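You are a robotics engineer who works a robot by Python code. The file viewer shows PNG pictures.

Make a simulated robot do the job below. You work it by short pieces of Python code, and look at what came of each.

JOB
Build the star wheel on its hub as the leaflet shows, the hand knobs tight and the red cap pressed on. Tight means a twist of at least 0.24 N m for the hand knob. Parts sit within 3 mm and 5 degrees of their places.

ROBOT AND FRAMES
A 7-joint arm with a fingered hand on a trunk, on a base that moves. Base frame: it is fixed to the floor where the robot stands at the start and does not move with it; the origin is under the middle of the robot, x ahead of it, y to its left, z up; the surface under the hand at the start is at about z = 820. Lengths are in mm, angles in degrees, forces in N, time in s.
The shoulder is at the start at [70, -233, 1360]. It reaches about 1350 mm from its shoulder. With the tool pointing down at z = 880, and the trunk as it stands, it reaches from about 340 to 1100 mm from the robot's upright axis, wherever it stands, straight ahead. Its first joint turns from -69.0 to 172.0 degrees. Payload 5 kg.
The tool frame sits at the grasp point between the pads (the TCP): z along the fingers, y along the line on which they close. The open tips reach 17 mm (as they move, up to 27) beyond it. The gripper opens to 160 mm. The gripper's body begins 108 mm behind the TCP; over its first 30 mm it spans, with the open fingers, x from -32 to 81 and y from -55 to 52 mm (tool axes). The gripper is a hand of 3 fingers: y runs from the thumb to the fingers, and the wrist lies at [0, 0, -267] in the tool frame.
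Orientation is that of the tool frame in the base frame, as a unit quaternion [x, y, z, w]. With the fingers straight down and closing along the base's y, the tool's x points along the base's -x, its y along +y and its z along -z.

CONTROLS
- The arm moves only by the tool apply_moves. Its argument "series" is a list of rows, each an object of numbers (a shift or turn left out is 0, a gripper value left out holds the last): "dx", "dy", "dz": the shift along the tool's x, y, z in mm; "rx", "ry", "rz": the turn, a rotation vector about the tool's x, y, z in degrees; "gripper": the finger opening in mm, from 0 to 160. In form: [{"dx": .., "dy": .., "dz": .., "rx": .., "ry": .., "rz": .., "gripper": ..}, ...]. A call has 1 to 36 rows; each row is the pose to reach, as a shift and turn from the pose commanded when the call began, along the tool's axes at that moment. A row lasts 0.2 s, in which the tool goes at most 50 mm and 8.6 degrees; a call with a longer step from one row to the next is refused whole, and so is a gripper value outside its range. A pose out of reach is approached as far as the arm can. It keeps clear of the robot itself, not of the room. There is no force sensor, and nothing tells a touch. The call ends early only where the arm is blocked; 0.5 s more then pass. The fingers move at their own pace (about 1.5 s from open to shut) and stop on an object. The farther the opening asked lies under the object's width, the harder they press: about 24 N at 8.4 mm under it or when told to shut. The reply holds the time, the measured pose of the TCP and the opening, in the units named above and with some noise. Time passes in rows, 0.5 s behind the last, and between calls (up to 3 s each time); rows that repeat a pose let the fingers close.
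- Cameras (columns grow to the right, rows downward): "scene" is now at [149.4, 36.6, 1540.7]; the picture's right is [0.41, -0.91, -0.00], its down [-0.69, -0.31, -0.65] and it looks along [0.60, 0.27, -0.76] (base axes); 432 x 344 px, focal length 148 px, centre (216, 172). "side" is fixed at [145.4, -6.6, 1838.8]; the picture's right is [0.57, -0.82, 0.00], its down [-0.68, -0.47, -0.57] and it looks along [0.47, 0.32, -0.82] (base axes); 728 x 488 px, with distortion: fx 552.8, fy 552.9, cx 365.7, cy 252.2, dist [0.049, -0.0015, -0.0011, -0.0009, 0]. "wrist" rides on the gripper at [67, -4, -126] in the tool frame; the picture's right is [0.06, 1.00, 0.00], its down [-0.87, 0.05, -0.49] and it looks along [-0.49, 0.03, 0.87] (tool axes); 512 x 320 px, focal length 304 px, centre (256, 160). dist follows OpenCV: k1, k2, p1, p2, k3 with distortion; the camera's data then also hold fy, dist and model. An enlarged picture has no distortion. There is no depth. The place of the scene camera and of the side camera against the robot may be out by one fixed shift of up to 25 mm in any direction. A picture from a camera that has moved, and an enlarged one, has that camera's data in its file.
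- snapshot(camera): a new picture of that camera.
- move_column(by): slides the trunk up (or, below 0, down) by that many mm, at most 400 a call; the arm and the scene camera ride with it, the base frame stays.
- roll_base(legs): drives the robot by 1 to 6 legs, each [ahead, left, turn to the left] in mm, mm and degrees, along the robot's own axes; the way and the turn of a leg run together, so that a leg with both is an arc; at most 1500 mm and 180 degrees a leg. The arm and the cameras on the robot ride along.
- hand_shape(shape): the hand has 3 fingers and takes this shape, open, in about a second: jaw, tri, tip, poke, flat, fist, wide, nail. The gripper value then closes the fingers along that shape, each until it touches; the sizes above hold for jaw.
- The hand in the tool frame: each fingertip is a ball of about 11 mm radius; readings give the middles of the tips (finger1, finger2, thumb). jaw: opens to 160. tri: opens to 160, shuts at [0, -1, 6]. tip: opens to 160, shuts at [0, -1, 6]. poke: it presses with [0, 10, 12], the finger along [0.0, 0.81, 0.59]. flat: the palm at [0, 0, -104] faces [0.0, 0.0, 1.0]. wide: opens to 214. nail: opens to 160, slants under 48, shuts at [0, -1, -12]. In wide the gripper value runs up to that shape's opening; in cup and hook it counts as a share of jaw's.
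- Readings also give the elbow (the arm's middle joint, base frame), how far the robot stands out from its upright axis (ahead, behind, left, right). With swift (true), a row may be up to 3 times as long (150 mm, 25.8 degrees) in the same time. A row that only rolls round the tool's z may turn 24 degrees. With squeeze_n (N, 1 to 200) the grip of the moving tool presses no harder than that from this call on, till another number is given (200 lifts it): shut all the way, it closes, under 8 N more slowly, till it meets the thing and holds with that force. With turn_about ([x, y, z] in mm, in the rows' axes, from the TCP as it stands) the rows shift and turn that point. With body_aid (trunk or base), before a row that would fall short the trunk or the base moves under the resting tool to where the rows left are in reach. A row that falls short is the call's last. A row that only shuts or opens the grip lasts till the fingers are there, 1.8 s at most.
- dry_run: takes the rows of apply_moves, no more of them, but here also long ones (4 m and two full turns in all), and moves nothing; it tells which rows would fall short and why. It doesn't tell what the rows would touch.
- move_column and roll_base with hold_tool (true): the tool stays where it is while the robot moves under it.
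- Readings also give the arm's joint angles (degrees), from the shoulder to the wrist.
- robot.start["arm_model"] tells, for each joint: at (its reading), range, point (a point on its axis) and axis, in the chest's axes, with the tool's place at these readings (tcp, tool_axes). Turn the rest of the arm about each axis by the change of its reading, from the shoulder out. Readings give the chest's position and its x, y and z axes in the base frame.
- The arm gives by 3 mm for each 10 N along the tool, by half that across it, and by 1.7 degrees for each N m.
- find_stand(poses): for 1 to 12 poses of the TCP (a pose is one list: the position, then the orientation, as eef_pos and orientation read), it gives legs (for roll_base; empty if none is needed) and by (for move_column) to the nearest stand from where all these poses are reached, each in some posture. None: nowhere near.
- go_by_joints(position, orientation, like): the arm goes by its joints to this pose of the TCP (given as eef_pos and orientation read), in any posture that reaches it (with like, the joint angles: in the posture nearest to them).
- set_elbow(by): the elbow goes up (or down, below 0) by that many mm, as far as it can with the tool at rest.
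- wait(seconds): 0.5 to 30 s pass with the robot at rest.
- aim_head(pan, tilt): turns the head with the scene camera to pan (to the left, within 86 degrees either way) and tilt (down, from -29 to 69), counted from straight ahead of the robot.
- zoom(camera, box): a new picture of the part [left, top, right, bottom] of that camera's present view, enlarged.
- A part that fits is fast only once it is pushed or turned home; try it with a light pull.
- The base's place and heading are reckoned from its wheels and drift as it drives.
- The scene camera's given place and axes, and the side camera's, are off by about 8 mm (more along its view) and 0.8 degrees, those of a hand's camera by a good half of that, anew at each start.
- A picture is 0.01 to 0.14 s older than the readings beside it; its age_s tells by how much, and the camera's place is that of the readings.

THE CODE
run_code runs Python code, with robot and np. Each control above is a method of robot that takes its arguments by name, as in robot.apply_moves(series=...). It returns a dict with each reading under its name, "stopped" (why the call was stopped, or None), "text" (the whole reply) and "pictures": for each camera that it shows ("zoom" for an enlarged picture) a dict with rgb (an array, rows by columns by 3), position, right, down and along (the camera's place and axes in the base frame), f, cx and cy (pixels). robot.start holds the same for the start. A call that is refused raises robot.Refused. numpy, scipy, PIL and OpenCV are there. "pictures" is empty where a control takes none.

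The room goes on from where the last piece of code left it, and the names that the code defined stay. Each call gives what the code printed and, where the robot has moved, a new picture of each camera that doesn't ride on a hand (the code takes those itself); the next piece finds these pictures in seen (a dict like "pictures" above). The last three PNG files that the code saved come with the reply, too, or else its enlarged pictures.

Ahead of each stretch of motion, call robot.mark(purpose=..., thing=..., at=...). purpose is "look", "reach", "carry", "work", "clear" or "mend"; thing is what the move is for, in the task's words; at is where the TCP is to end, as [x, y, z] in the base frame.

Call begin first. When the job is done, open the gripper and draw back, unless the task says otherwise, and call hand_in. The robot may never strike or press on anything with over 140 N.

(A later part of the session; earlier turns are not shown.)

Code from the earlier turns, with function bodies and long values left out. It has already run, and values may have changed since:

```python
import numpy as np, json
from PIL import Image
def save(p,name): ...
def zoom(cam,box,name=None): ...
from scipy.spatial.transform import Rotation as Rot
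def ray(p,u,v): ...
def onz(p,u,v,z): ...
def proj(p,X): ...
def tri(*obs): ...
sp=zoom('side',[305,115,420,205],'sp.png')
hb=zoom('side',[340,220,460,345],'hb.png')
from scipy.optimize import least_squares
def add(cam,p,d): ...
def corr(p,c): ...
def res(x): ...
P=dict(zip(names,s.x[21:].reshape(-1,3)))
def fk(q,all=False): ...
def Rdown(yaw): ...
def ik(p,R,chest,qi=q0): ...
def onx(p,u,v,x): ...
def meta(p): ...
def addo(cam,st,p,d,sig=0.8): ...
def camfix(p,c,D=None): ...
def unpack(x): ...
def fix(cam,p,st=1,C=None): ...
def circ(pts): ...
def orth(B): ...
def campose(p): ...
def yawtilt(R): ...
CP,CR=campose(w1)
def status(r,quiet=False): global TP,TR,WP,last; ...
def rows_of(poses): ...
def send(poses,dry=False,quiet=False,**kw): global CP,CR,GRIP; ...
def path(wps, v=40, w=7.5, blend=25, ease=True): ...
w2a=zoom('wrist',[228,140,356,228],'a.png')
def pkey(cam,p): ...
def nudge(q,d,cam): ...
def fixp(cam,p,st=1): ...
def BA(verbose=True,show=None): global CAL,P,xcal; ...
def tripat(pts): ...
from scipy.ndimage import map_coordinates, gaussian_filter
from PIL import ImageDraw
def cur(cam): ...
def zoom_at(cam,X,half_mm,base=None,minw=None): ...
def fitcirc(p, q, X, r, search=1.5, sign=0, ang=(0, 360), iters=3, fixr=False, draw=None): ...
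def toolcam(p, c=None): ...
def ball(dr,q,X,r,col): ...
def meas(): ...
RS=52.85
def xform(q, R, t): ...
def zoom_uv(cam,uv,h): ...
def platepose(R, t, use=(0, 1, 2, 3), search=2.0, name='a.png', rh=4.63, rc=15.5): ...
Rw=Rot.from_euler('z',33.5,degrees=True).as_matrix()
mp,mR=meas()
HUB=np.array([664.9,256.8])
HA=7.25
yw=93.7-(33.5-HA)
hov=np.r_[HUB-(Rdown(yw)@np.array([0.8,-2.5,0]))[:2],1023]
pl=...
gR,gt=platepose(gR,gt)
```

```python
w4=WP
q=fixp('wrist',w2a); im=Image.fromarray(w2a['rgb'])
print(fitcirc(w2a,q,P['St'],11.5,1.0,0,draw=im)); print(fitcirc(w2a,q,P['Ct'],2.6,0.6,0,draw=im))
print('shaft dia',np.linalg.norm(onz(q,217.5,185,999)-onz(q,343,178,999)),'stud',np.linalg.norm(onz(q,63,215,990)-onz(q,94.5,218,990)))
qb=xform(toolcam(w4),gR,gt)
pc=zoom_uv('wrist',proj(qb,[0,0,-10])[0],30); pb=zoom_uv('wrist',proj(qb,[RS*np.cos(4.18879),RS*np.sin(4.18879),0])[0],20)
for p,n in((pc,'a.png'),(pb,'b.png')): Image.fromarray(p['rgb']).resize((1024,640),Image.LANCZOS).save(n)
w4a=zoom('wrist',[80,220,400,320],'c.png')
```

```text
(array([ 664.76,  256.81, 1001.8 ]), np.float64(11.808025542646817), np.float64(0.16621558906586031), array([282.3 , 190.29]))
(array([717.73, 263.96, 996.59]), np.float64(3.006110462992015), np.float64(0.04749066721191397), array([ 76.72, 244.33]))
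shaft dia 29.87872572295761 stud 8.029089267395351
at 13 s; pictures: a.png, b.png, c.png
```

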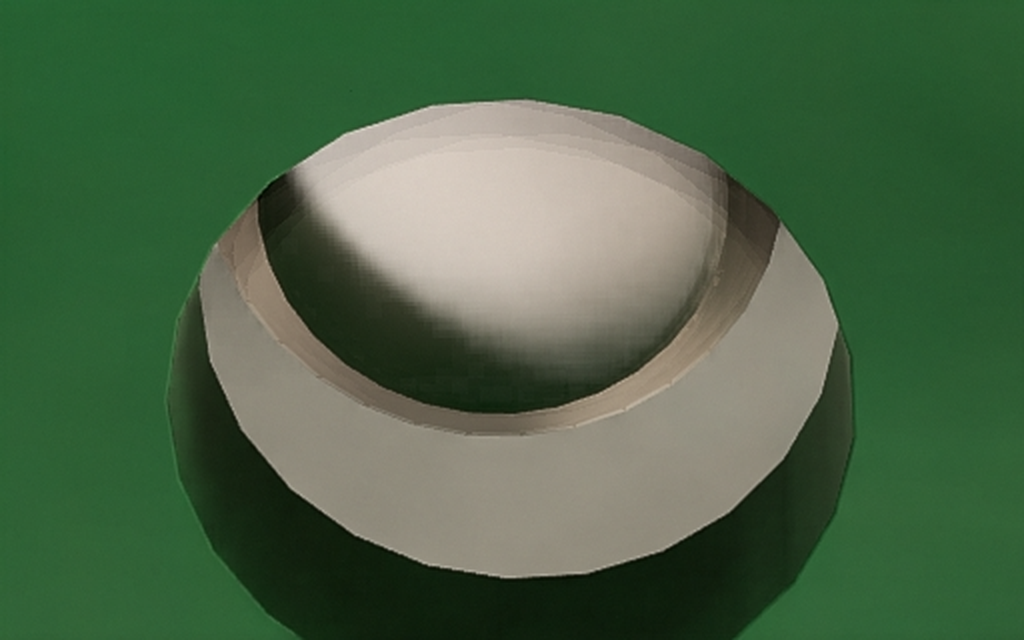

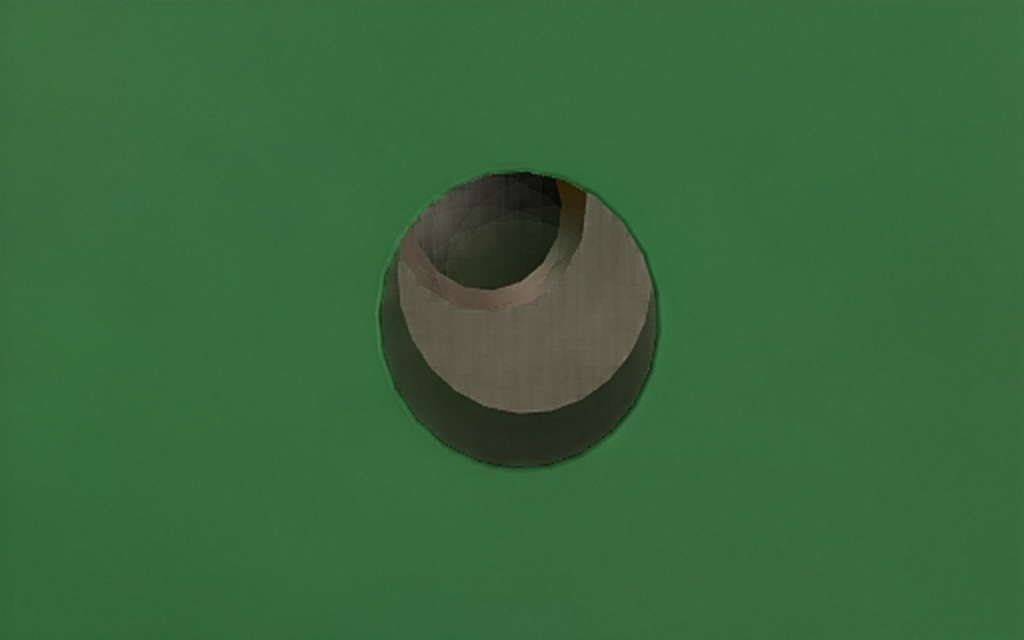

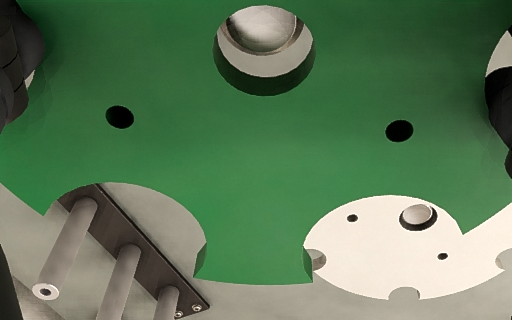

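```python
def arcs(pc,pb,spts,bpts,R,t,ang,dzs):
    qc=xform(toolcam(pc),R,t); qb=xform(toolcam(pb),R,t); hB=RS*np.array([np.cos(ang),np.sin(ang)])
    for dz in dzs:
        c1,r1=circ([onz(qc,u/2,v/2,-dz) for u,v in spts]); c2,r2=circ([onz(qb,u/2,v/2,-dz-5.2) for u,v in bpts]); d=c2-c1
        Rw_=(meas()[1]@R)[:2,:2]
        print(dz,'shaft off (world)',Rw_@c1,round(r1,2),'stud off',Rw_@(c2-hB),round(r2,2),'dist',np.linalg.norm(d).round(2),'dyaw',round((np.degrees(np.arctan2(d[1],d[0])-ang)+180)%360-180,2))
spts=[(259,205),(266,265),(290,312),(330,355),(400,395),(500,413),(600,395),(670,347),(712,280),(727,200)]
bpts=[(417,235),(432,268),(465,287),(495,290),(530,277),(555,245),(561,205)]
arcs(pc,pb,spts,bpts,gR,gt,np.radians(240),[19,20,21,22,23,24])
mp,mR=meas(); print('plate centre world',mp+mR@gt,'normal',np.degrees((mR@gR)[:2,2]),'yaw',np.degrees(np.arctan2((mR@gR)[1,0],(mR@gR)[0,0])))
```

```text
19 shaft off (world) [ 0.96 -2.26] 11.77 stud off [ 1.27 -1.55] 2.91 dist 52.08 dyaw 0.01
20 shaft off (world) [ 1.16 -1.85] 11.85 stud off [ 1.33 -1.47] 2.93 dist 52.43 dyaw 0.01
21 shaft off (world) [ 1.35 -1.43] 11.93 stud off [ 1.39 -1.38] 2.95 dist 52.79 dyaw 0.01
22 shaft off (world) [ 1.55 -1.02] 12.01 stud off [ 1.45 -1.3 ] 2.97 dist 53.15 dyaw 0.01
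23 shaft off (world) [ 1.74 -0.61] 12.09 stud off [ 1.5  -1.21] 2.98 dist 53.5 dyaw 0.01
24 shaft off (world) [ 1.94 -0.2 ] 12.17 stud off [ 1.56 -1.13] 3.0 dist 53.86 dyaw 0.01
plate centre world [ 663.04  257.49 1023.26] normal [ 0.09 -0.18] yaw 7.39994348201056
at 13 s; pictures: none, as the robot has not moved
```

```python
c0=CP+[1.4,-1.36,0]
send(path([(c0+[0,0,-4],CR,None,4),(c0+[0,0,-26],CR,None,6)],ease=False)); save(WP,'b.png')
gR,gt=platepose(gR,gt,name=None)
a=zoom('side',[330,130,480,300],'a.png'); a=zoom('scene',[235,140,335,250],'c.png')
```

```text
t 14.8 stopped None | cmd [665.3  256.14 997.  ] 67.45 | cam-tcp [661.84 257.38 997.8 ] 67.35 [-0.1  -0.02] | eef [661.5, 257.2, 998.2] 67.32 | w 143.3
   err [-3.46  1.24  0.8 ] [-0.1  -0.02 -0.1 ] q [108.8, 28.7, -112.2, 134.3, -69.8, 2.9, 35.4] tips [[14.3, 80.6, 8.2], [-15.4, 80.3, 7.9], [-0.2, -80.6, 5.5]]
plate in tool [ 1.33 -2.83 -1.67] normal [-3.21 -0.16] hole0 dir -120.02278847512947 res 9.53 [(np.float64(4.68), np.float64(0.066)), (np.float64(4.68), np.float64(0.051)), (np.float64(4.46), np.float64(0.02)), (np.float64(15.16), np.float64(0.143))]
at 15 s; pictures: scene, side, b.png, a.png, c.png
```

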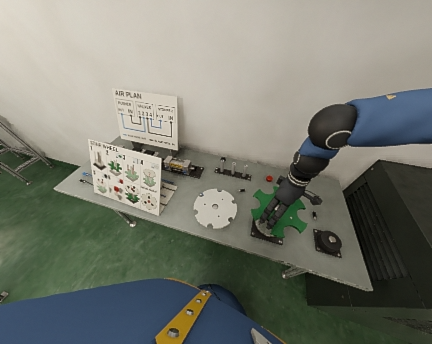

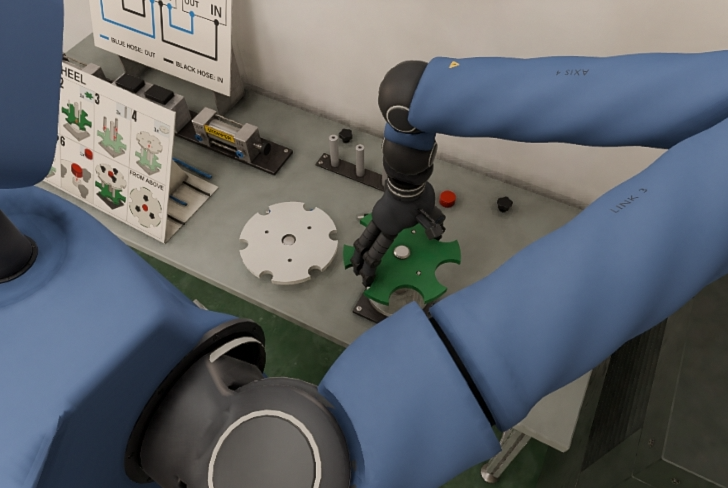

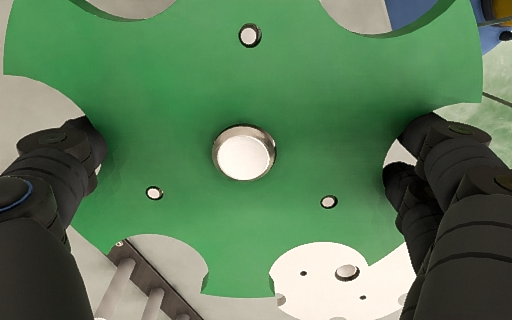

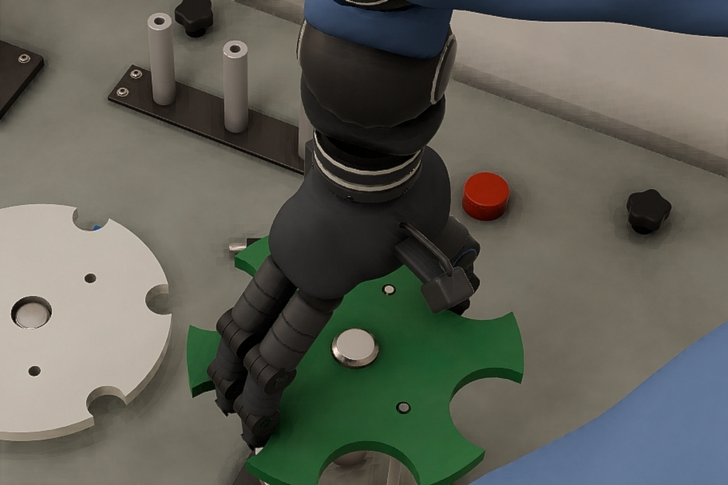

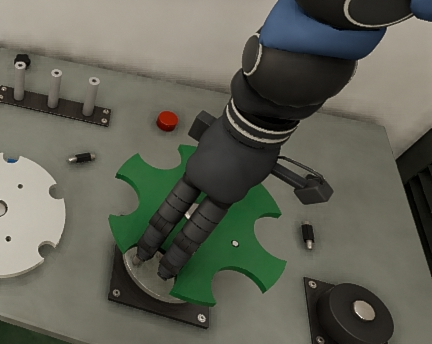

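```python
send(path([(CP+[0.6,0.3,-77],CR,None,13)])); save(WP,'b.png')
a=zoom('side',[330,150,480,320],'a.png'); a=zoom('scene',[235,160,325,255],'c.png')
```

```text
t 16.7 stopped None | cmd [665.9  256.44 920.  ] 67.45 | cam-tcp [662.21 256.73 922.85] 67.29 [-0.02  0.07] | eef [662.2, 256.8, 922.2] 67.32 | w 143.5
   err [-3.68  0.3   2.85] [-0.02  0.07 -0.16] q [102.4, 27.5, -116.3, 131.7, -67.7, -5.0, 33.1] tips [[14.3, 80.6, 8.2], [-15.4, 80.3, 7.9], [-0.2, -80.6, 5.5]]
at 17 s; pictures: scene, side, b.png, a.png, c.png
```

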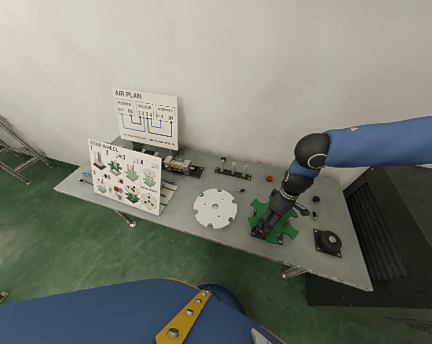

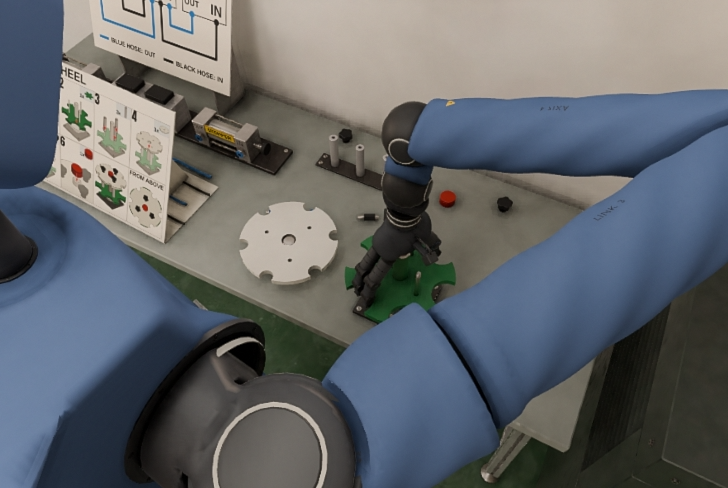

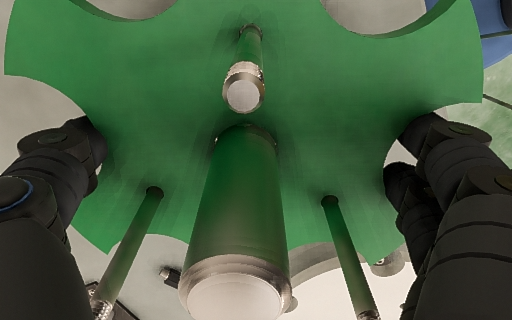

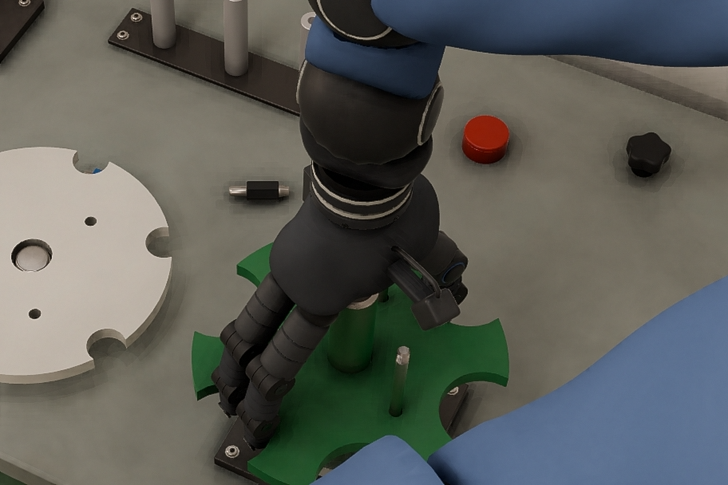

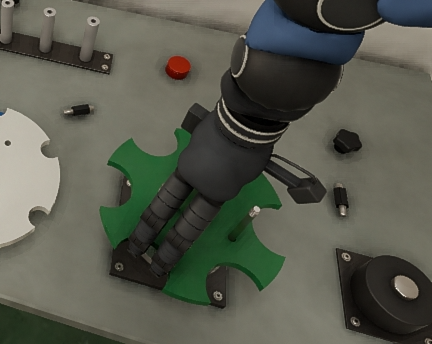

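```python
send(path([(CP+[0.2,0.3,-23],CR,None,8)])); save(WP,'b.png')
a=zoom('side',[340,170,470,320],'a.png')
```

```text
t 18.0 stopped None | cmd [666.1  256.74 897.  ] 67.45 | cam-tcp [663.36 259.15 899.35] 67.9 [ 1.16 -0.35] | eef [662.3, 257.9, 899.5] 67.98 | w 143.4
   err [-2.74  2.41  2.35] [ 1.16 -0.36  0.45] q [100.6, 28.0, -117.3, 131.1, -66.1, -7.8, 31.2] tips [[14.3, 80.6, 8.2], [-15.4, 80.3, 7.9], [-0.2, -80.6, 5.5]]
at 18 s; pictures: scene, side, b.png, a.png
```

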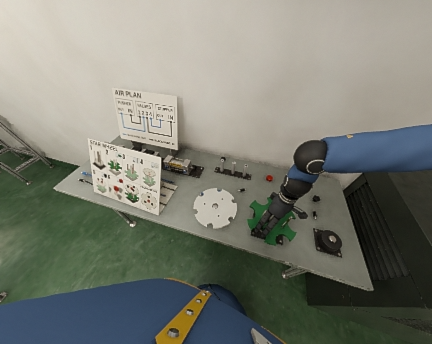

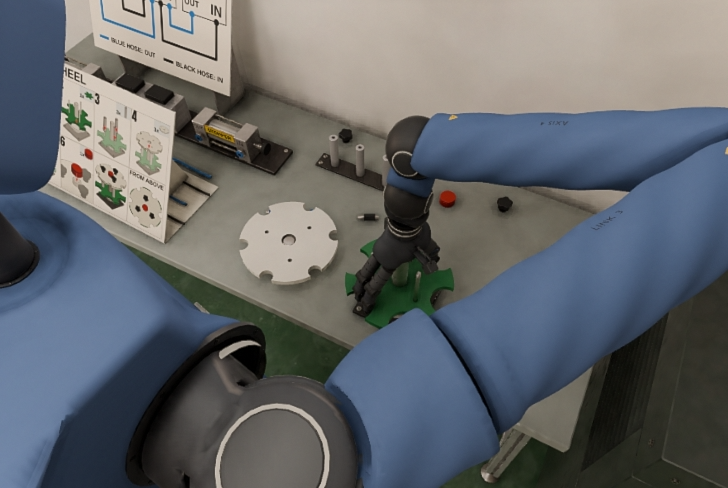

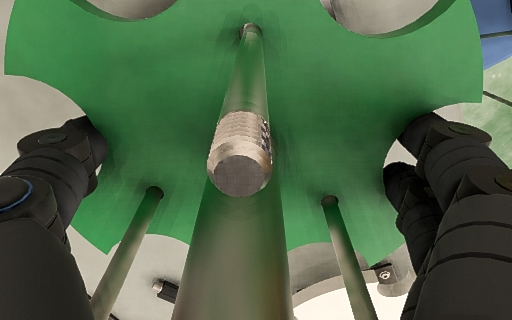

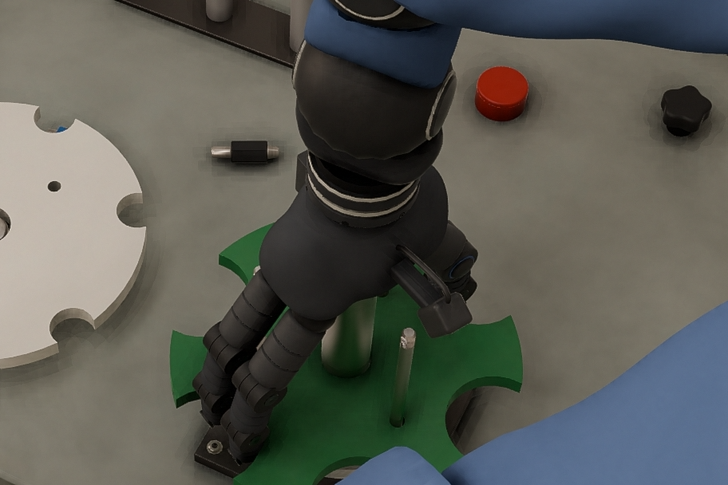

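```python
robot.mark(purpose='clear',thing='green star plate',at=[666,257,1035])
send([(CP,CR,141.),(CP,CR,145.),(CP,CR,150.)]); save(WP,'b.png')
a=zoom('side',[340,170,470,320],'a.png')
```

```text
t 19.2 stopped None | cmd [666.1  256.74 897.  ] 67.45 | cam-tcp [663.14 258.25 899.08] 67.75 [ 0.82 -0.4 ] | eef [663.4, 256.7, 898.6] 67.82 | w 149.6
   err [-2.96  1.51  2.08] [ 0.82 -0.4   0.3 ] q [100.6, 27.7, -117.4, 131.0, -66.4, -7.7, 31.4] tips [[14.5, 82.2, 8.3], [-15.2, 83.2, 7.0], [0.2, -85.0, 6.2]]
at 19 s; pictures: scene, side, b.png, a.png
```

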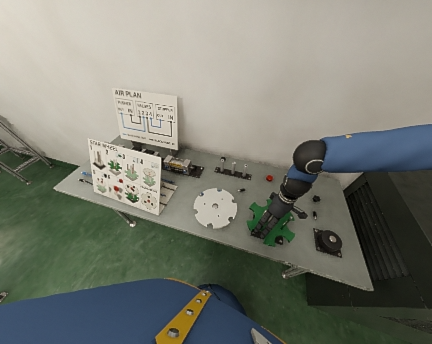

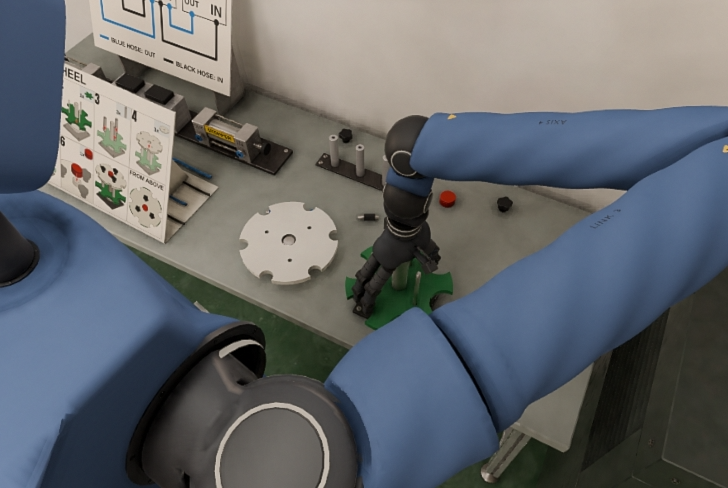

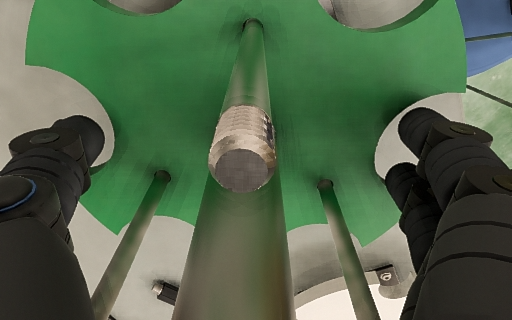

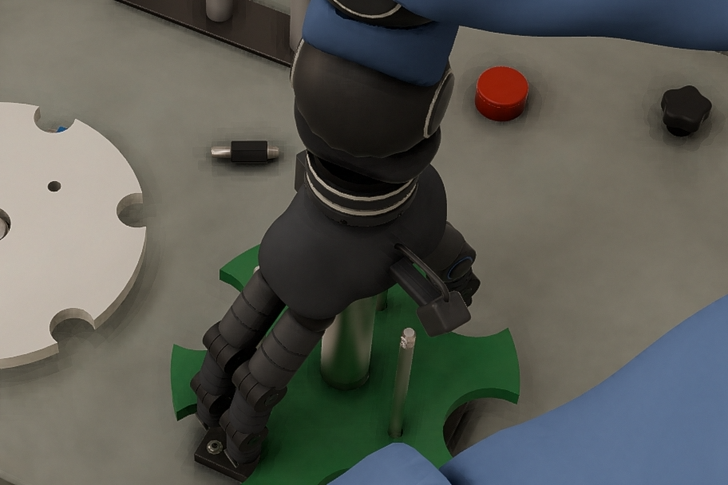

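```python
print(P['s1'],P['s2'],P['s3'])
send(path([(CP+[0,0,30],CR,150,20),(CP+[0,0,135],CR,150,35)],ease=False),quiet=True)
w5=WP; save(w5,'b.png')
robot.mark(purpose='reach',thing='spacer',at=[917,450,906])
yw=67.45
def tcp_for(xy,z,yw,inhand): return np.r_[np.array(xy)[:2]-(Rdown(yw)@np.r_[inhand[:2],0])[:2],z]
off=np.array([-2.5,1.0,0.5])
t1=tcp_for(P['s1'],948,yw,[0,3.0])-off
send(path([(CP+[60,45,8],yw,120),(t1+[-35,-25,45],yw,50),(t1,yw,46,30)])); w6=WP; save(WP,'a.png')
```

```text
[917.44 451.34 914.44] [908.61 520.9  914.44] [899.47 590.81 914.44]
t 23.2 stopped None | cmd [922.71 449.19 947.5 ] 67.45 | cam-tcp [919.46 450.18 948.51] 67.42 [-0.11  0.16] | eef [918.8, 449.8, 947.9] 67.41 | w 43.4
   err [-3.25  0.99  1.01] [-0.11  0.16 -0.03] q [102.5, 5.9, -114.3, 87.6, -67.7, 13.2, 14.1] tips [[14.5, 31.2, 5.8], [-15.5, 29.3, 6.7], [0.4, -33.1, 3.6]]
at 23 s; pictures: scene, side, b.png, a.png
```

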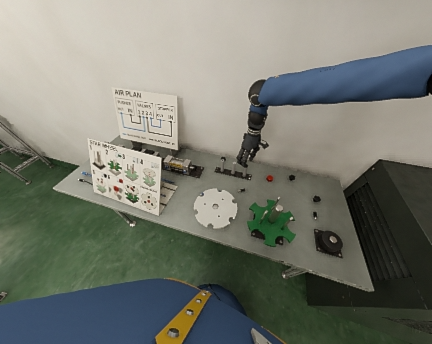

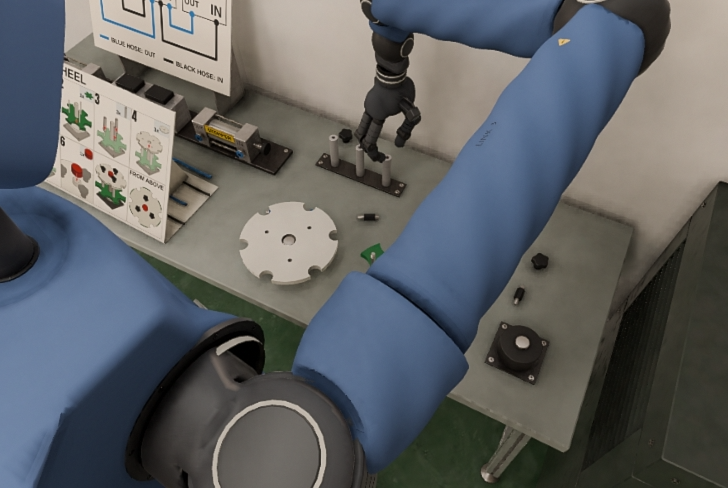

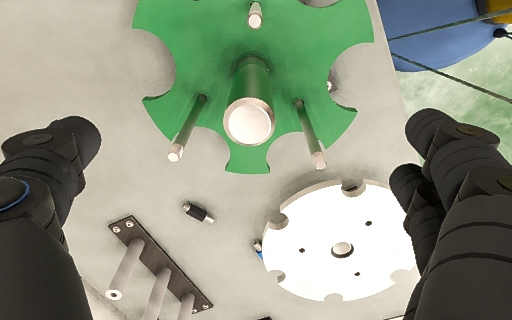

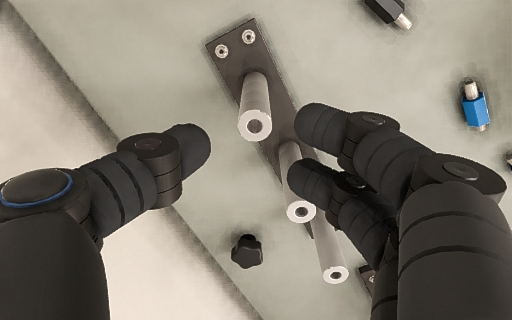

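```python
addo('wrist',1,w5,{'Bt':(254.5,20.5),'St':(250,124),'Ct':(173.5,156.5),'At':(320.5,165),'w2':(302,250.5),'w3':(368.5,223.5),'w1':(357.5,274),'s1':(113.5,295)},0.7)
addo('wrist',1,w6,{'s1':(255,125.5),'s2':(301,211),'s3':(336,274.5),'r3':(222,50.5),'r4':(249,36)},0.6)
addo('wrist',1,w6,{'k3':(247,254)},1.5)
BA(show=['s1','s2','s3','k3','St','At','Bt','Ct','r3'])
ims=[]
for k in ('s1','s2','s3'):
    p=zoom_at('wrist',P[k],16); q=fixp('wrist',p); im=Image.fromarray(p['rgb'])
    o1=fitcirc(p,q,P[k],9,1.2,0,draw=im);o2=fitcirc(p,q,P[k],4.4,1.0,0,draw=im); print(k,o1,o2); ims.append(np.array(im))
    addo('wrist',1,p,{k:o2[3]},0.6)
p=zoom_at('wrist',P['k3'],25); ims.append(p['rgb'])
Image.fromarray(np.vstack([np.hstack(ims[:2]),np.hstack(ims[2:])])).save('a.png')
```

```text
cost 20.115727312772208 dof 162
side [-1.73  0.05 -2.15 -0.36 -0.15  0.11] [3.11 2.99 5.6  0.14 0.15 0.17]
scene [ 3.2  -0.78  7.71  0.4   0.04 -0.25] [3.12 2.96 5.6  0.16 0.18 0.18]
wrist [ 2.47 -1.7  -3.11 -0.21 -0.17  0.02] [1.14 1.92 3.32 0.13 0.12 0.14]
shift [16.97 -7.76 -3.71] [4.57 4.18 5.9 ]
D [-0.84 -0.01 -0.1 ] [1.73 2.17 0.14]
scene [ 149.4   36.6 1540.7] [-0.01 -0.01  0.11 -0.01 -0.   -0.  ]
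scene [ 291.2  380.1 1540.4] [ 0.15 -0.1  -0.15  0.01 -0.02  0.01]
wrist [ 621.7  -92.3 1318.8] [ 0.06 -0.06 -0.15 -0.04 -0.05  0.  ]
wrist [ 642.6  195.5 1158. ] [ 0.17  0.6   0.47  0.04 -0.01 -0.05]
wrist [ 663.8  100.8 1213.7] [ 0.01 -0.46 -0.65 -0.01  0.   -0.02]
wrist [ 704.5  -66.  1059.8] [-0.04 -0.42  0.33 -0.02 -0.01  0.05]
wrist [ 762.4  244.6 1319.1] [-0.21  0.23 -0.13  0.03  0.07  0.  ]
wrist [ 897.6  387.1 1074.8] [-0.06  0.15  0.12  0.04 -0.02  0.  ]
At [633.62 298.26 996.72] [1.22 1.4  3.8 ]
Bt [645.18 207.18 996.74] [1.16 1.25 3.8 ]
Ct [717.86 262.89 996.75] [1.15 1.26 3.8 ]
St [ 665.17  256.02 1001.98] [1.17 1.32 3.81]
k3 [984.7  618.14 842.96] [2.21 2.38 4.22]
r3 [933.86 417.11 825.76] [1.36 1.33 3.92]
s1 [917.22 450.02 914.84] [1.3  1.37 3.87]
s2 [908.38 519.24 914.84] [1.42 1.55 3.87]
s3 [899.05 588.89 914.85] [1.52 1.68 3.87]
s1 (array([917.62, 450.41, 914.84]), np.float64(9.976330086699129), np.float64(0.017191930080891815), array([257.43, 166.21])) (array([917.69, 450.6 , 914.84]), np.float64(4.49025094817845), np.float64(0.016242190920751742), array([257.44, 168.14]))
s2 (array([908.47, 519.79, 914.84]), np.float64(9.978830468361819), np.float64(0.035476090859712706), array([260.31, 166.78])) (array([908.5 , 520.23, 914.84]), np.float64(4.490406607639197), np.float64(0.01961797784811825), array([260.99, 169.74]))
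s3 (array([899.32, 589.39, 914.85]), np.float64(10.029303422931795), np.float64(0.04445331094766303), array([256.77, 166.33])) (array([899.3 , 590.  , 914.85]), np.float64(4.470401945139239), np.float64(0.0347206035603187), array([257.86, 169.32]))
at 23 s; pictures: a.png
```

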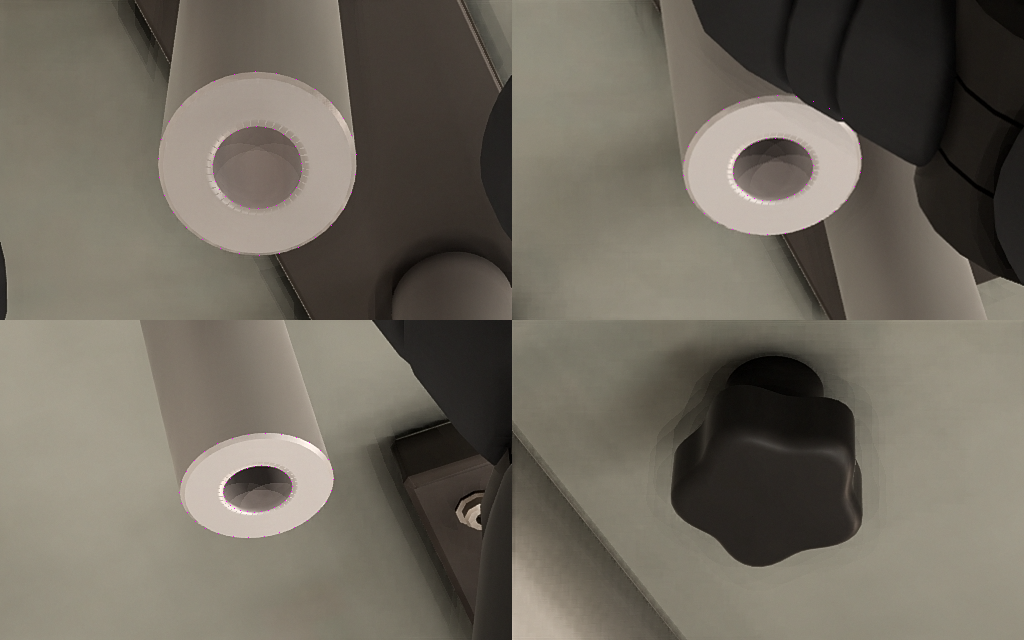

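```python
def tcp_ba(p):
    # TCP pose from a bundle-adjusted wrist picture
    q=fixp('wrist',p); qt=toolcam(p); B=np.stack([q['right'],q['down'],q['along']],1); Bt=np.stack([qt['right'],qt['down'],qt['along']],1)
    R=orth(B@Bt.T); return q['position']-R@qt['position'],R
tp,tR=tcp_ba(w6); print(tp,tR.T@(np.array([917.6,450.4,914.8])-tp))
d=tcp_for([917.6,450.4],899,67.42,[-0.3,3.0])-tp; print(d)
send(path([(CP+d*[1,1,0.4],CR,44,20),(CP+d,CR,40,15)]),quiet=False); save(WP,'a.png')
def ringpose(X,r=10,search=1.5,tilt=None):
    base=cur('wrist'); qb=toolcam(base); d=(np.array(X)-qb['position'])@qb['along']
    p=zoom_uv('wrist',proj(qb,X)[0],(r+7)*304/d); q=toolcam(p); im=Image.fromarray(p['rgb'])
    o=fitcirc(p,q,X,r,search,0,iters=4,draw=im); return o,im,p
o,im,p=ringpose([-0.3,3,-15.8]); print(o); im.save('b.png')
```

```text
[919.45 450.41 948.69] [ 0.65  1.64 33.89]
[  0.81  -1.44 -49.69]
t 24.5 stopped None | cmd [923.52 447.75 897.81] 67.45 | cam-tcp [919.63 450.1  898.59] 67.29 [0.01 0.06] | eef [919.7, 449.3, 900.4] 67.41 | w 38.7
   err [-3.89  2.36  0.78] [ 0.01  0.06 -0.16] q [99.5, 5.2, -116.3, 86.2, -65.3, 10.8, 13.6] tips [[15.6, 29.6, 6.0], [-15.5, 29.3, 6.7], [-0.3, -31.4, 5.1]]
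(array([  0.82,   3.47, -15.8 ]), np.float64(9.513633173783917), np.float64(0.05089308294073991), array([263.54, 153.7 ]))
at 24 s; pictures: scene, side, a.png, b.png
```

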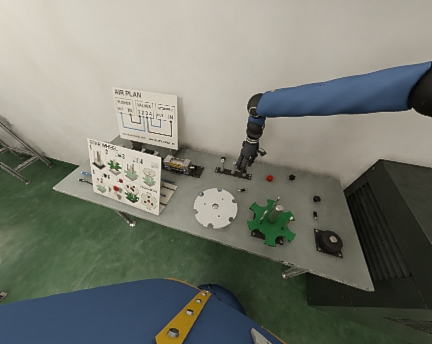

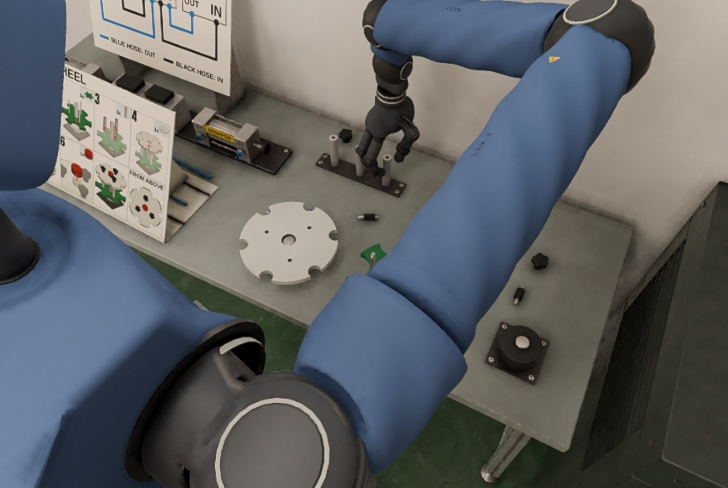

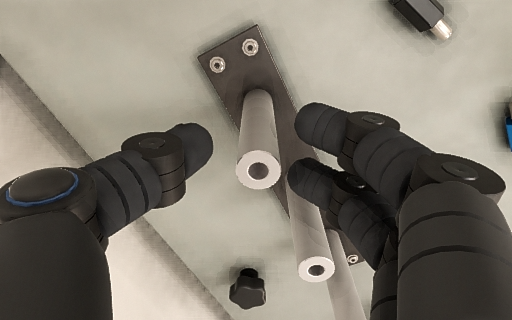

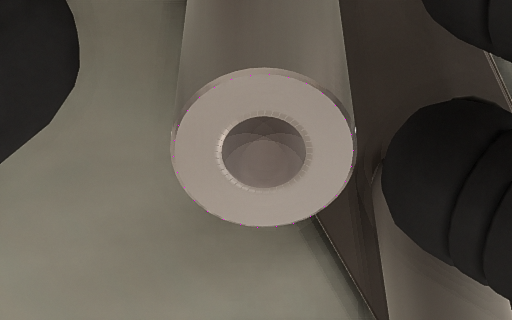

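```python
ref1=zoom('wrist',[175,75,345,200],'c.png')
send([(CP,CR,0.)],squeeze_n=15); save(WP,'a.png')
g1s=zoom('wrist',[175,75,345,200],'b.png')
```

```text
t 26.2 stopped None | cmd [923.52 447.75 897.81] 67.45 | cam-tcp [920.52 449.12 898.18] 67.37 [0.1  0.07] | eef [919.4, 448.7, 898.8] 67.41 | w 9.6
   err [-3.    1.38  0.37] [ 0.1   0.07 -0.08] q [99.5, 5.3, -116.3, 86.3, -65.3, 10.7, 13.6] tips [[14.7, 17.5, 6.0], [-15.6, 17.2, 5.8], [0.3, -11.6, 4.1]]
at 26 s; pictures: scene, side, c.png, a.png, b.png
```

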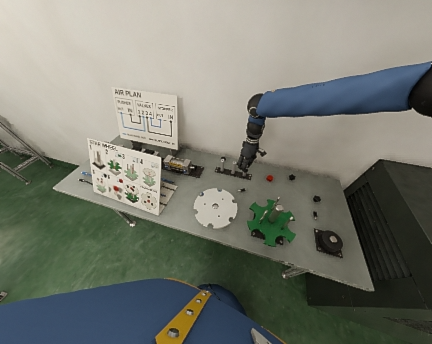

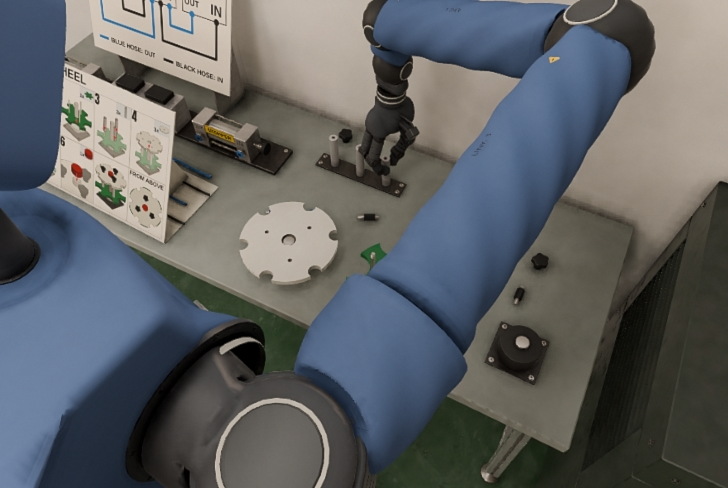

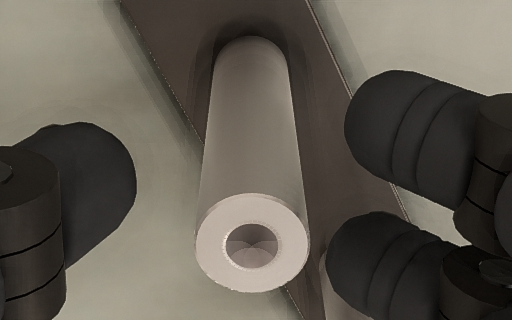

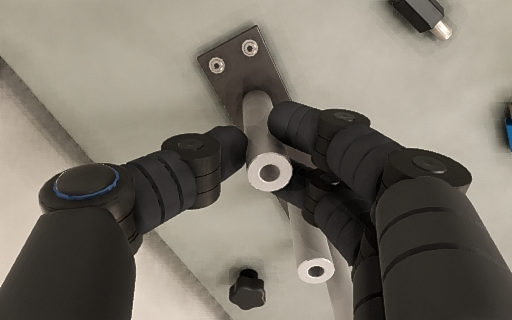

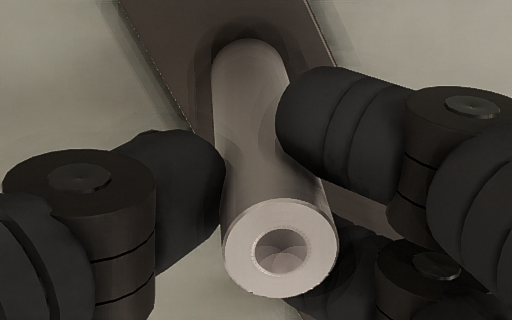

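```python
off=np.array([-3.0,1.2,0.9])
hov=tcp_for(P['Bt'],996.8+74.5+13,67.45,[0,3.5])-off
robot.mark(purpose='carry',thing='spacer',at=[645,207,958])
send(path([(CP+[0,0,30],CR,None,15),(CP+[-25,-22,120],CR),([780,325,1100],CR),(hov+[25,22,15],CR),(hov,CR,None,20)])); save(WP,'a.png')
h1=zoom('wrist',[175,65,345,200],'b.png')
a=zoom('side',[370,150,490,290],'c.png')
```

```text
t 29.8 stopped None | cmd [ 651.41  204.63 1083.4 ] 67.45 | cam-tcp [ 650.77  205.02 1084.68] 67.22 [ 0.03 -0.1 ] | eef [649.8, 203.9, 1086.0] 67.32 | w 8.6
   err [-0.64  0.38  1.28] [ 0.03 -0.1  -0.23] q [120.0, 36.0, -111.6, 138.9, -70.1, 13.1, 33.0] tips [[14.7, 17.5, 6.0], [-15.0, 16.0, 5.8], [0.3, -11.6, 4.1]]
at 30 s; pictures: scene, side, a.png, b.png, c.png
```

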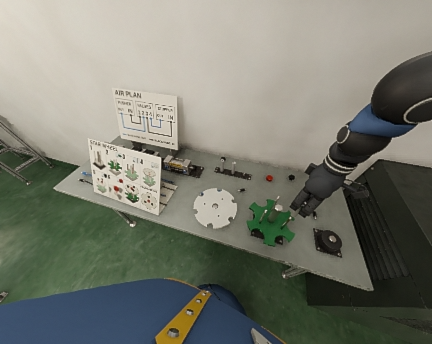

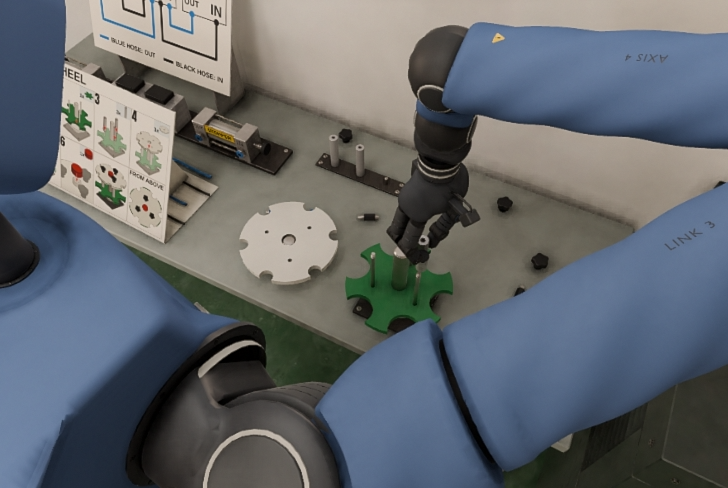

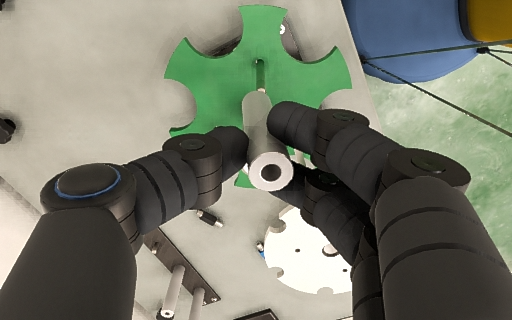

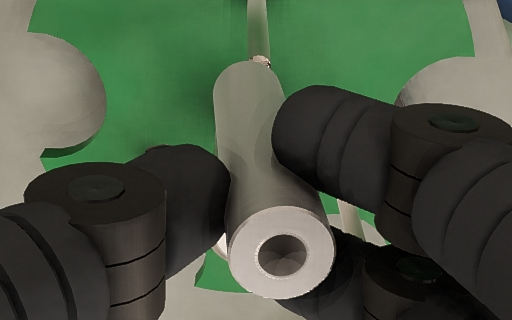

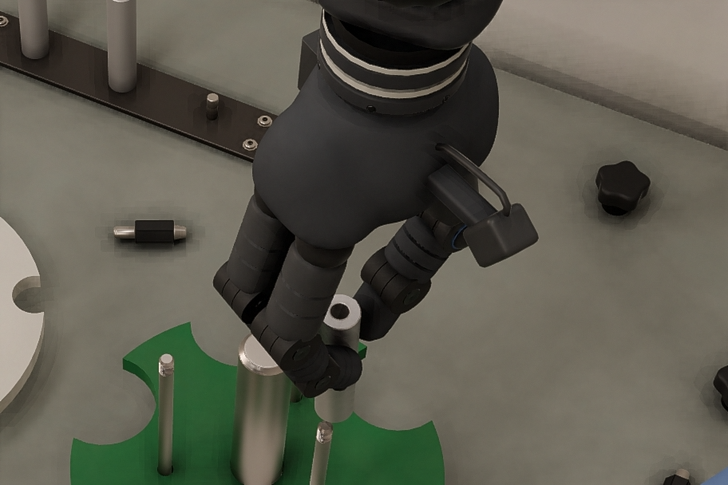

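```python
def fitspacer(top,axis,L=90,name='a.png',brange=80):
    # top centre and axis (pointing down the tube) in the tool frame
    top=np.array(top,float);axis=np.array(axis,float);axis/=np.linalg.norm(axis)
    qb=toolcam(cur('wrist')); pt=zoom_uv('wrist',proj(qb,top)[0],36); pb=zoom_uv('wrist',proj(qb,top+axis*L)[0]+[0,-10],27)
    def frame(a):
        x=np.array([1.,0,0])-a*a[0];x/=np.linalg.norm(x);return np.stack([x,np.cross(a,x),a],1)
    rings=[(pt,9.5,0,np.r_[-50:51:3]),(pt,4.5,0.5,np.r_[130:231:4]),(pt,5.0,0,np.r_[-60:61:5]),(pt,9.5,0,np.r_[130:231:3]),(pt,10,0.5,np.r_[60:110:3,250:300:3]),(pb,10,L-0.5,np.r_[-brange:brange+1:3])]
    x=np.r_[top,axis[:2]/axis[2]]
    def pts(x,r,h,th):
        a=np.r_[x[3:5],1];a/=np.linalg.norm(a);F=frame(a);th=np.radians(th);r=np.atleast_1d(r)
        return x[:3]+a*h+(np.c_[np.cos(th),np.sin(th),0*th]@F.T)[:,None,:]*r[None,:,None]
    IM={id(p):gaussian_filter(p['rgb'].astype(float),(0.8,0.8,0)) for p in (pt,pb)}
    for sr in (2.5,1.5,0.8,0.45,0.35):
        E=[]
        for p,r,h,th in rings:
            q=toolcam(p);s_=sr*(1.6 if p is pb else 1);uv=proj(q,pts(x,r+np.linspace(-s_,s_,41),h,th).reshape(-1,3));im=IM[id(p)]
            v=np.stack([map_coordinates(im[...,c],[uv[:,1]-.5,uv[:,0]-.5],order=1,mode='nearest') for c in range(3)],-1).reshape(len(th),41,3)
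            g=np.linalg.norm(np.gradient(v,axis=1),axis=2);k=g[:,1:-1].argmax(1)+1;uv=uv.reshape(len(th),41,2);n=uv[:,-1]-uv[:,0];n/=np.linalg.norm(n,axis=1)[:,None]
            E.append((q,r,h,th,uv[np.arange(len(th)),k],n))
        f=lambda x:np.concatenate([((proj(q,pts(x,r,h,th)[:,0])-e)*n).sum(1) for q,r,h,th,e,n in E])
        s=least_squares(f,x,loss='cauchy',f_scale=1.0,x_scale=[1,1,1,.01,.01]);x=s.x
    ims={id(p):Image.fromarray(p['rgb']) for p in (pt,pb)}
    for p,r,h,th in rings:
        d=ImageDraw.Draw(ims[id(p)])
        for u,v in proj(toolcam(p),pts(x,r,h,th[::2])[:,0]): d.point((u,v),fill=(255,0,0))
    if name: Image.fromarray(np.hstack([np.array(i) for i in ims.values()])).resize((1536,480),Image.LANCZOS).save(name)
    a=np.r_[x[3:5],1];a/=np.linalg.norm(a)
    print('top',x[:3],'lean',np.degrees(x[3:5]),'bottom',x[:3]+a*L,'res',np.median(np.abs(s.fun)).round(2))
    return x[:3],a,pb
top,ax_,pb=fitspacer([0,8,-15.8],[0,-0.075,1])
Image.fromarray(pb['rgb']).resize((1024,640),Image.LANCZOS).save('b.png')
```

```text
top [ -0.33   8.97 -15.16] lean [-0.23 -4.07] bottom [-0.68  2.59 74.62] res 0.94
at 30 s; pictures: a.png, b.png
```

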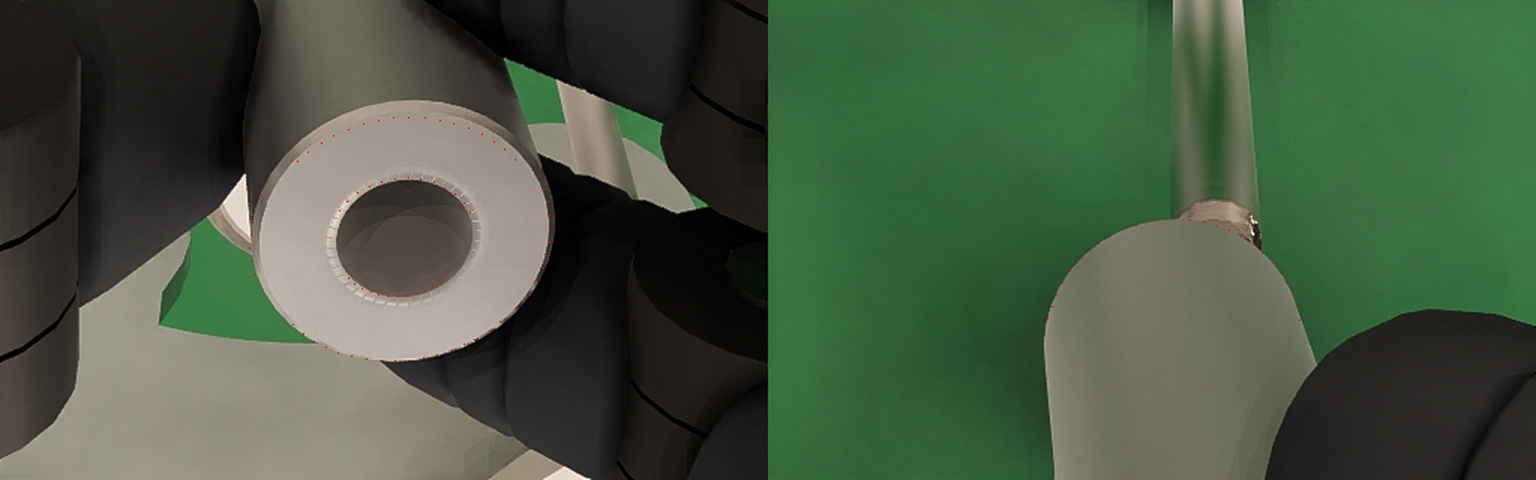

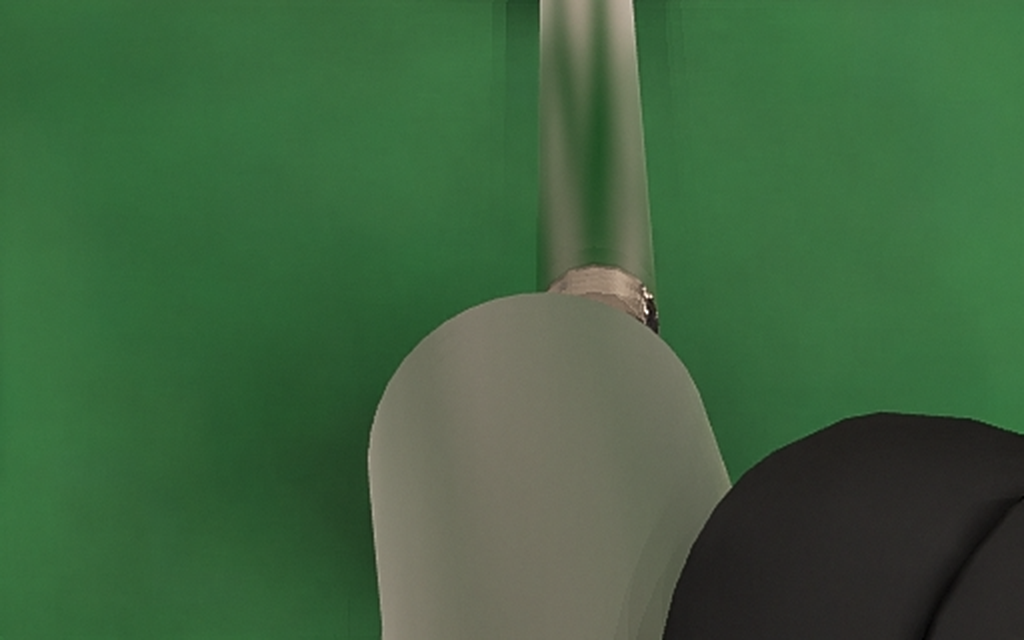

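```python
def z_near(q,uv,c,r):
    # height at which the ray meets the near side of an upright cylinder
    o,d=ray(q,*uv); a=d[:2]@d[:2]; b=2*d[:2]@(o[:2]-c[:2]); cc=(o[:2]-c[:2])@(o[:2]-c[:2])-r*r
    t=(-b-np.sqrt(b*b-4*a*cc))/2/a; return (o+d*t)[2]
q=fixp('side',sp,0)
for t_,b_ in (((497.5,227),(490,385)),((350,173),(351,331.5)),((206,120),(214,280))):
    c=onz(q,*t_,914.8); print('spacer bottom z',z_near(q,b_,c,10))
q=toolcam(ref1); c=onz(q,251.5,245.5,-15.8); print(c,'L from wrist',z_near(q,(249,35.5),c,10)+15.8)
q=fixp('wrist',w2a); c=onz(q,76.7,244,996.8); print('thread start',996.8-z_near(q,(79,205),c,4)); c=onz(q,433,283,996.8); print(996.8-z_near(q,(425,245),c,4))
q=fixp('side',hb,0)
for t_,b_ in (((259.5,130),(259,151)),((436.5,205.5),(435,225.5))):
    c=onz(q,*t_,996.8); print('thread start side',996.8-z_near(q,b_,c,4))
a=zoom('side',[405,255,430,295],'a.png')
a=zoom('scene',[270,195,320,235],'b.png')
```

```text
spacer bottom z 825.5189871906429
spacer bottom z 825.6373380592604
spacer bottom z 824.9936772598803
[  1.1    3.41 -15.8 ] L from wrist 88.23079333388986
thread start 10.820357211666646
10.310182398473557
thread start side 11.914991524172137
thread start side 11.087426789246592
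at 30 s; pictures: a.png, b.png
```

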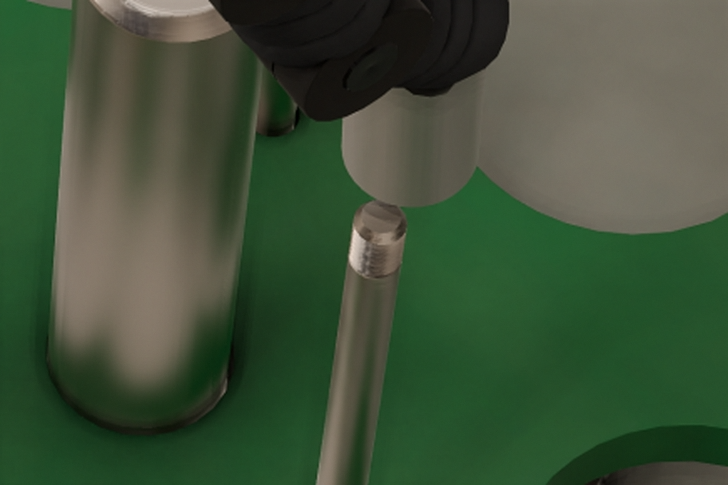

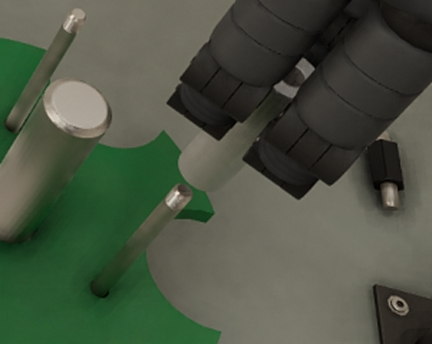

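```python
sA=zoom('side',[405,255,430,295]); sB=zoom('scene',[270,195,320,235])
mp,mR=meas()
def world_cam(p,mp,mR):
    q=toolcam(p); q=dict(q); q['position']=mp+mR@q['position']
    for k in('right','down','along'): q[k]=mR@q[k]
    return q
def centre_from_near(q,uv,z,r):
    X=onz(q,*uv,z); d=X[:2]-q['position'][:2]; d/=np.linalg.norm(d); return X[:2]+r*d
qw=world_cam(pb,mp,mR)
stud=centre_from_near(qw,(597/2,265/2),996.8-10.8,4); bot=mp+mR@(top+ax_*90)
print('wrist: stud',stud,'bottom',bot,'delta',stud-bot[:2])
q=fixp('side',sA,0); st=onz(q,381.5,215,996.8); 
for z in (bot[2]-1,bot[2],bot[2]+1): print('side delta',st[:2]-centre_from_near(q,(404,207),z+0.5,10))
q=fixp('scene',sB); st=onz(q,184,189.5,996.8)
for z in (bot[2],): print('scene delta',st[:2]-centre_from_near(q,(187,185),z+0.5,10))
q=fixp('side',sA,0); im=Image.fromarray(sA['rgb']); dr=ImageDraw.Draw(im)
sh_=onz(q,381.5,215,996.8)-np.r_[stud,996.8]; th=np.linspace(0,2*np.pi,50)
for u,v in proj(q,bot+sh_+np.c_[10*np.cos(th),10*np.sin(th),0*th+.5]): dr.ellipse((u-1,v-1,u+1,v+1),fill=(255,0,0))
im.save('a.png')
q=fixp('scene',sB); im=Image.fromarray(sB['rgb']).resize((1296,1032),Image.LANCZOS); dr=ImageDraw.Draw(im)
sh_=onz(q,184,189.5,996.8)-np.r_[stud,996.8]
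for u,v in 3*proj(q,bot+sh_+np.c_[10*np.cos(th),10*np.sin(th),0*th+.5]): dr.ellipse((u-1,v-1,u+1,v+1),fill=(255,0,0))
for u,v in 3*proj(q,np.r_[stud,996.8]+sh_+np.c_[2.8*np.cos(th),2.8*np.sin(th),0*th][::3]): dr.ellipse((u-1,v-1,u+1,v+1),fill=(0,0,255))
im.crop((350,350,850,750)).save('b.png')
```

```text
wrist: stud [644.63 207.36] bottom [ 648.25  206.21 1010.72] delta [-3.62  1.14]
side delta [-4.37  1.43]
side delta [-3.79  1.69]
side delta [-3.21  1.95]
scene delta [-2.56  0.92]
at 30 s; pictures: a.png, b.png
```

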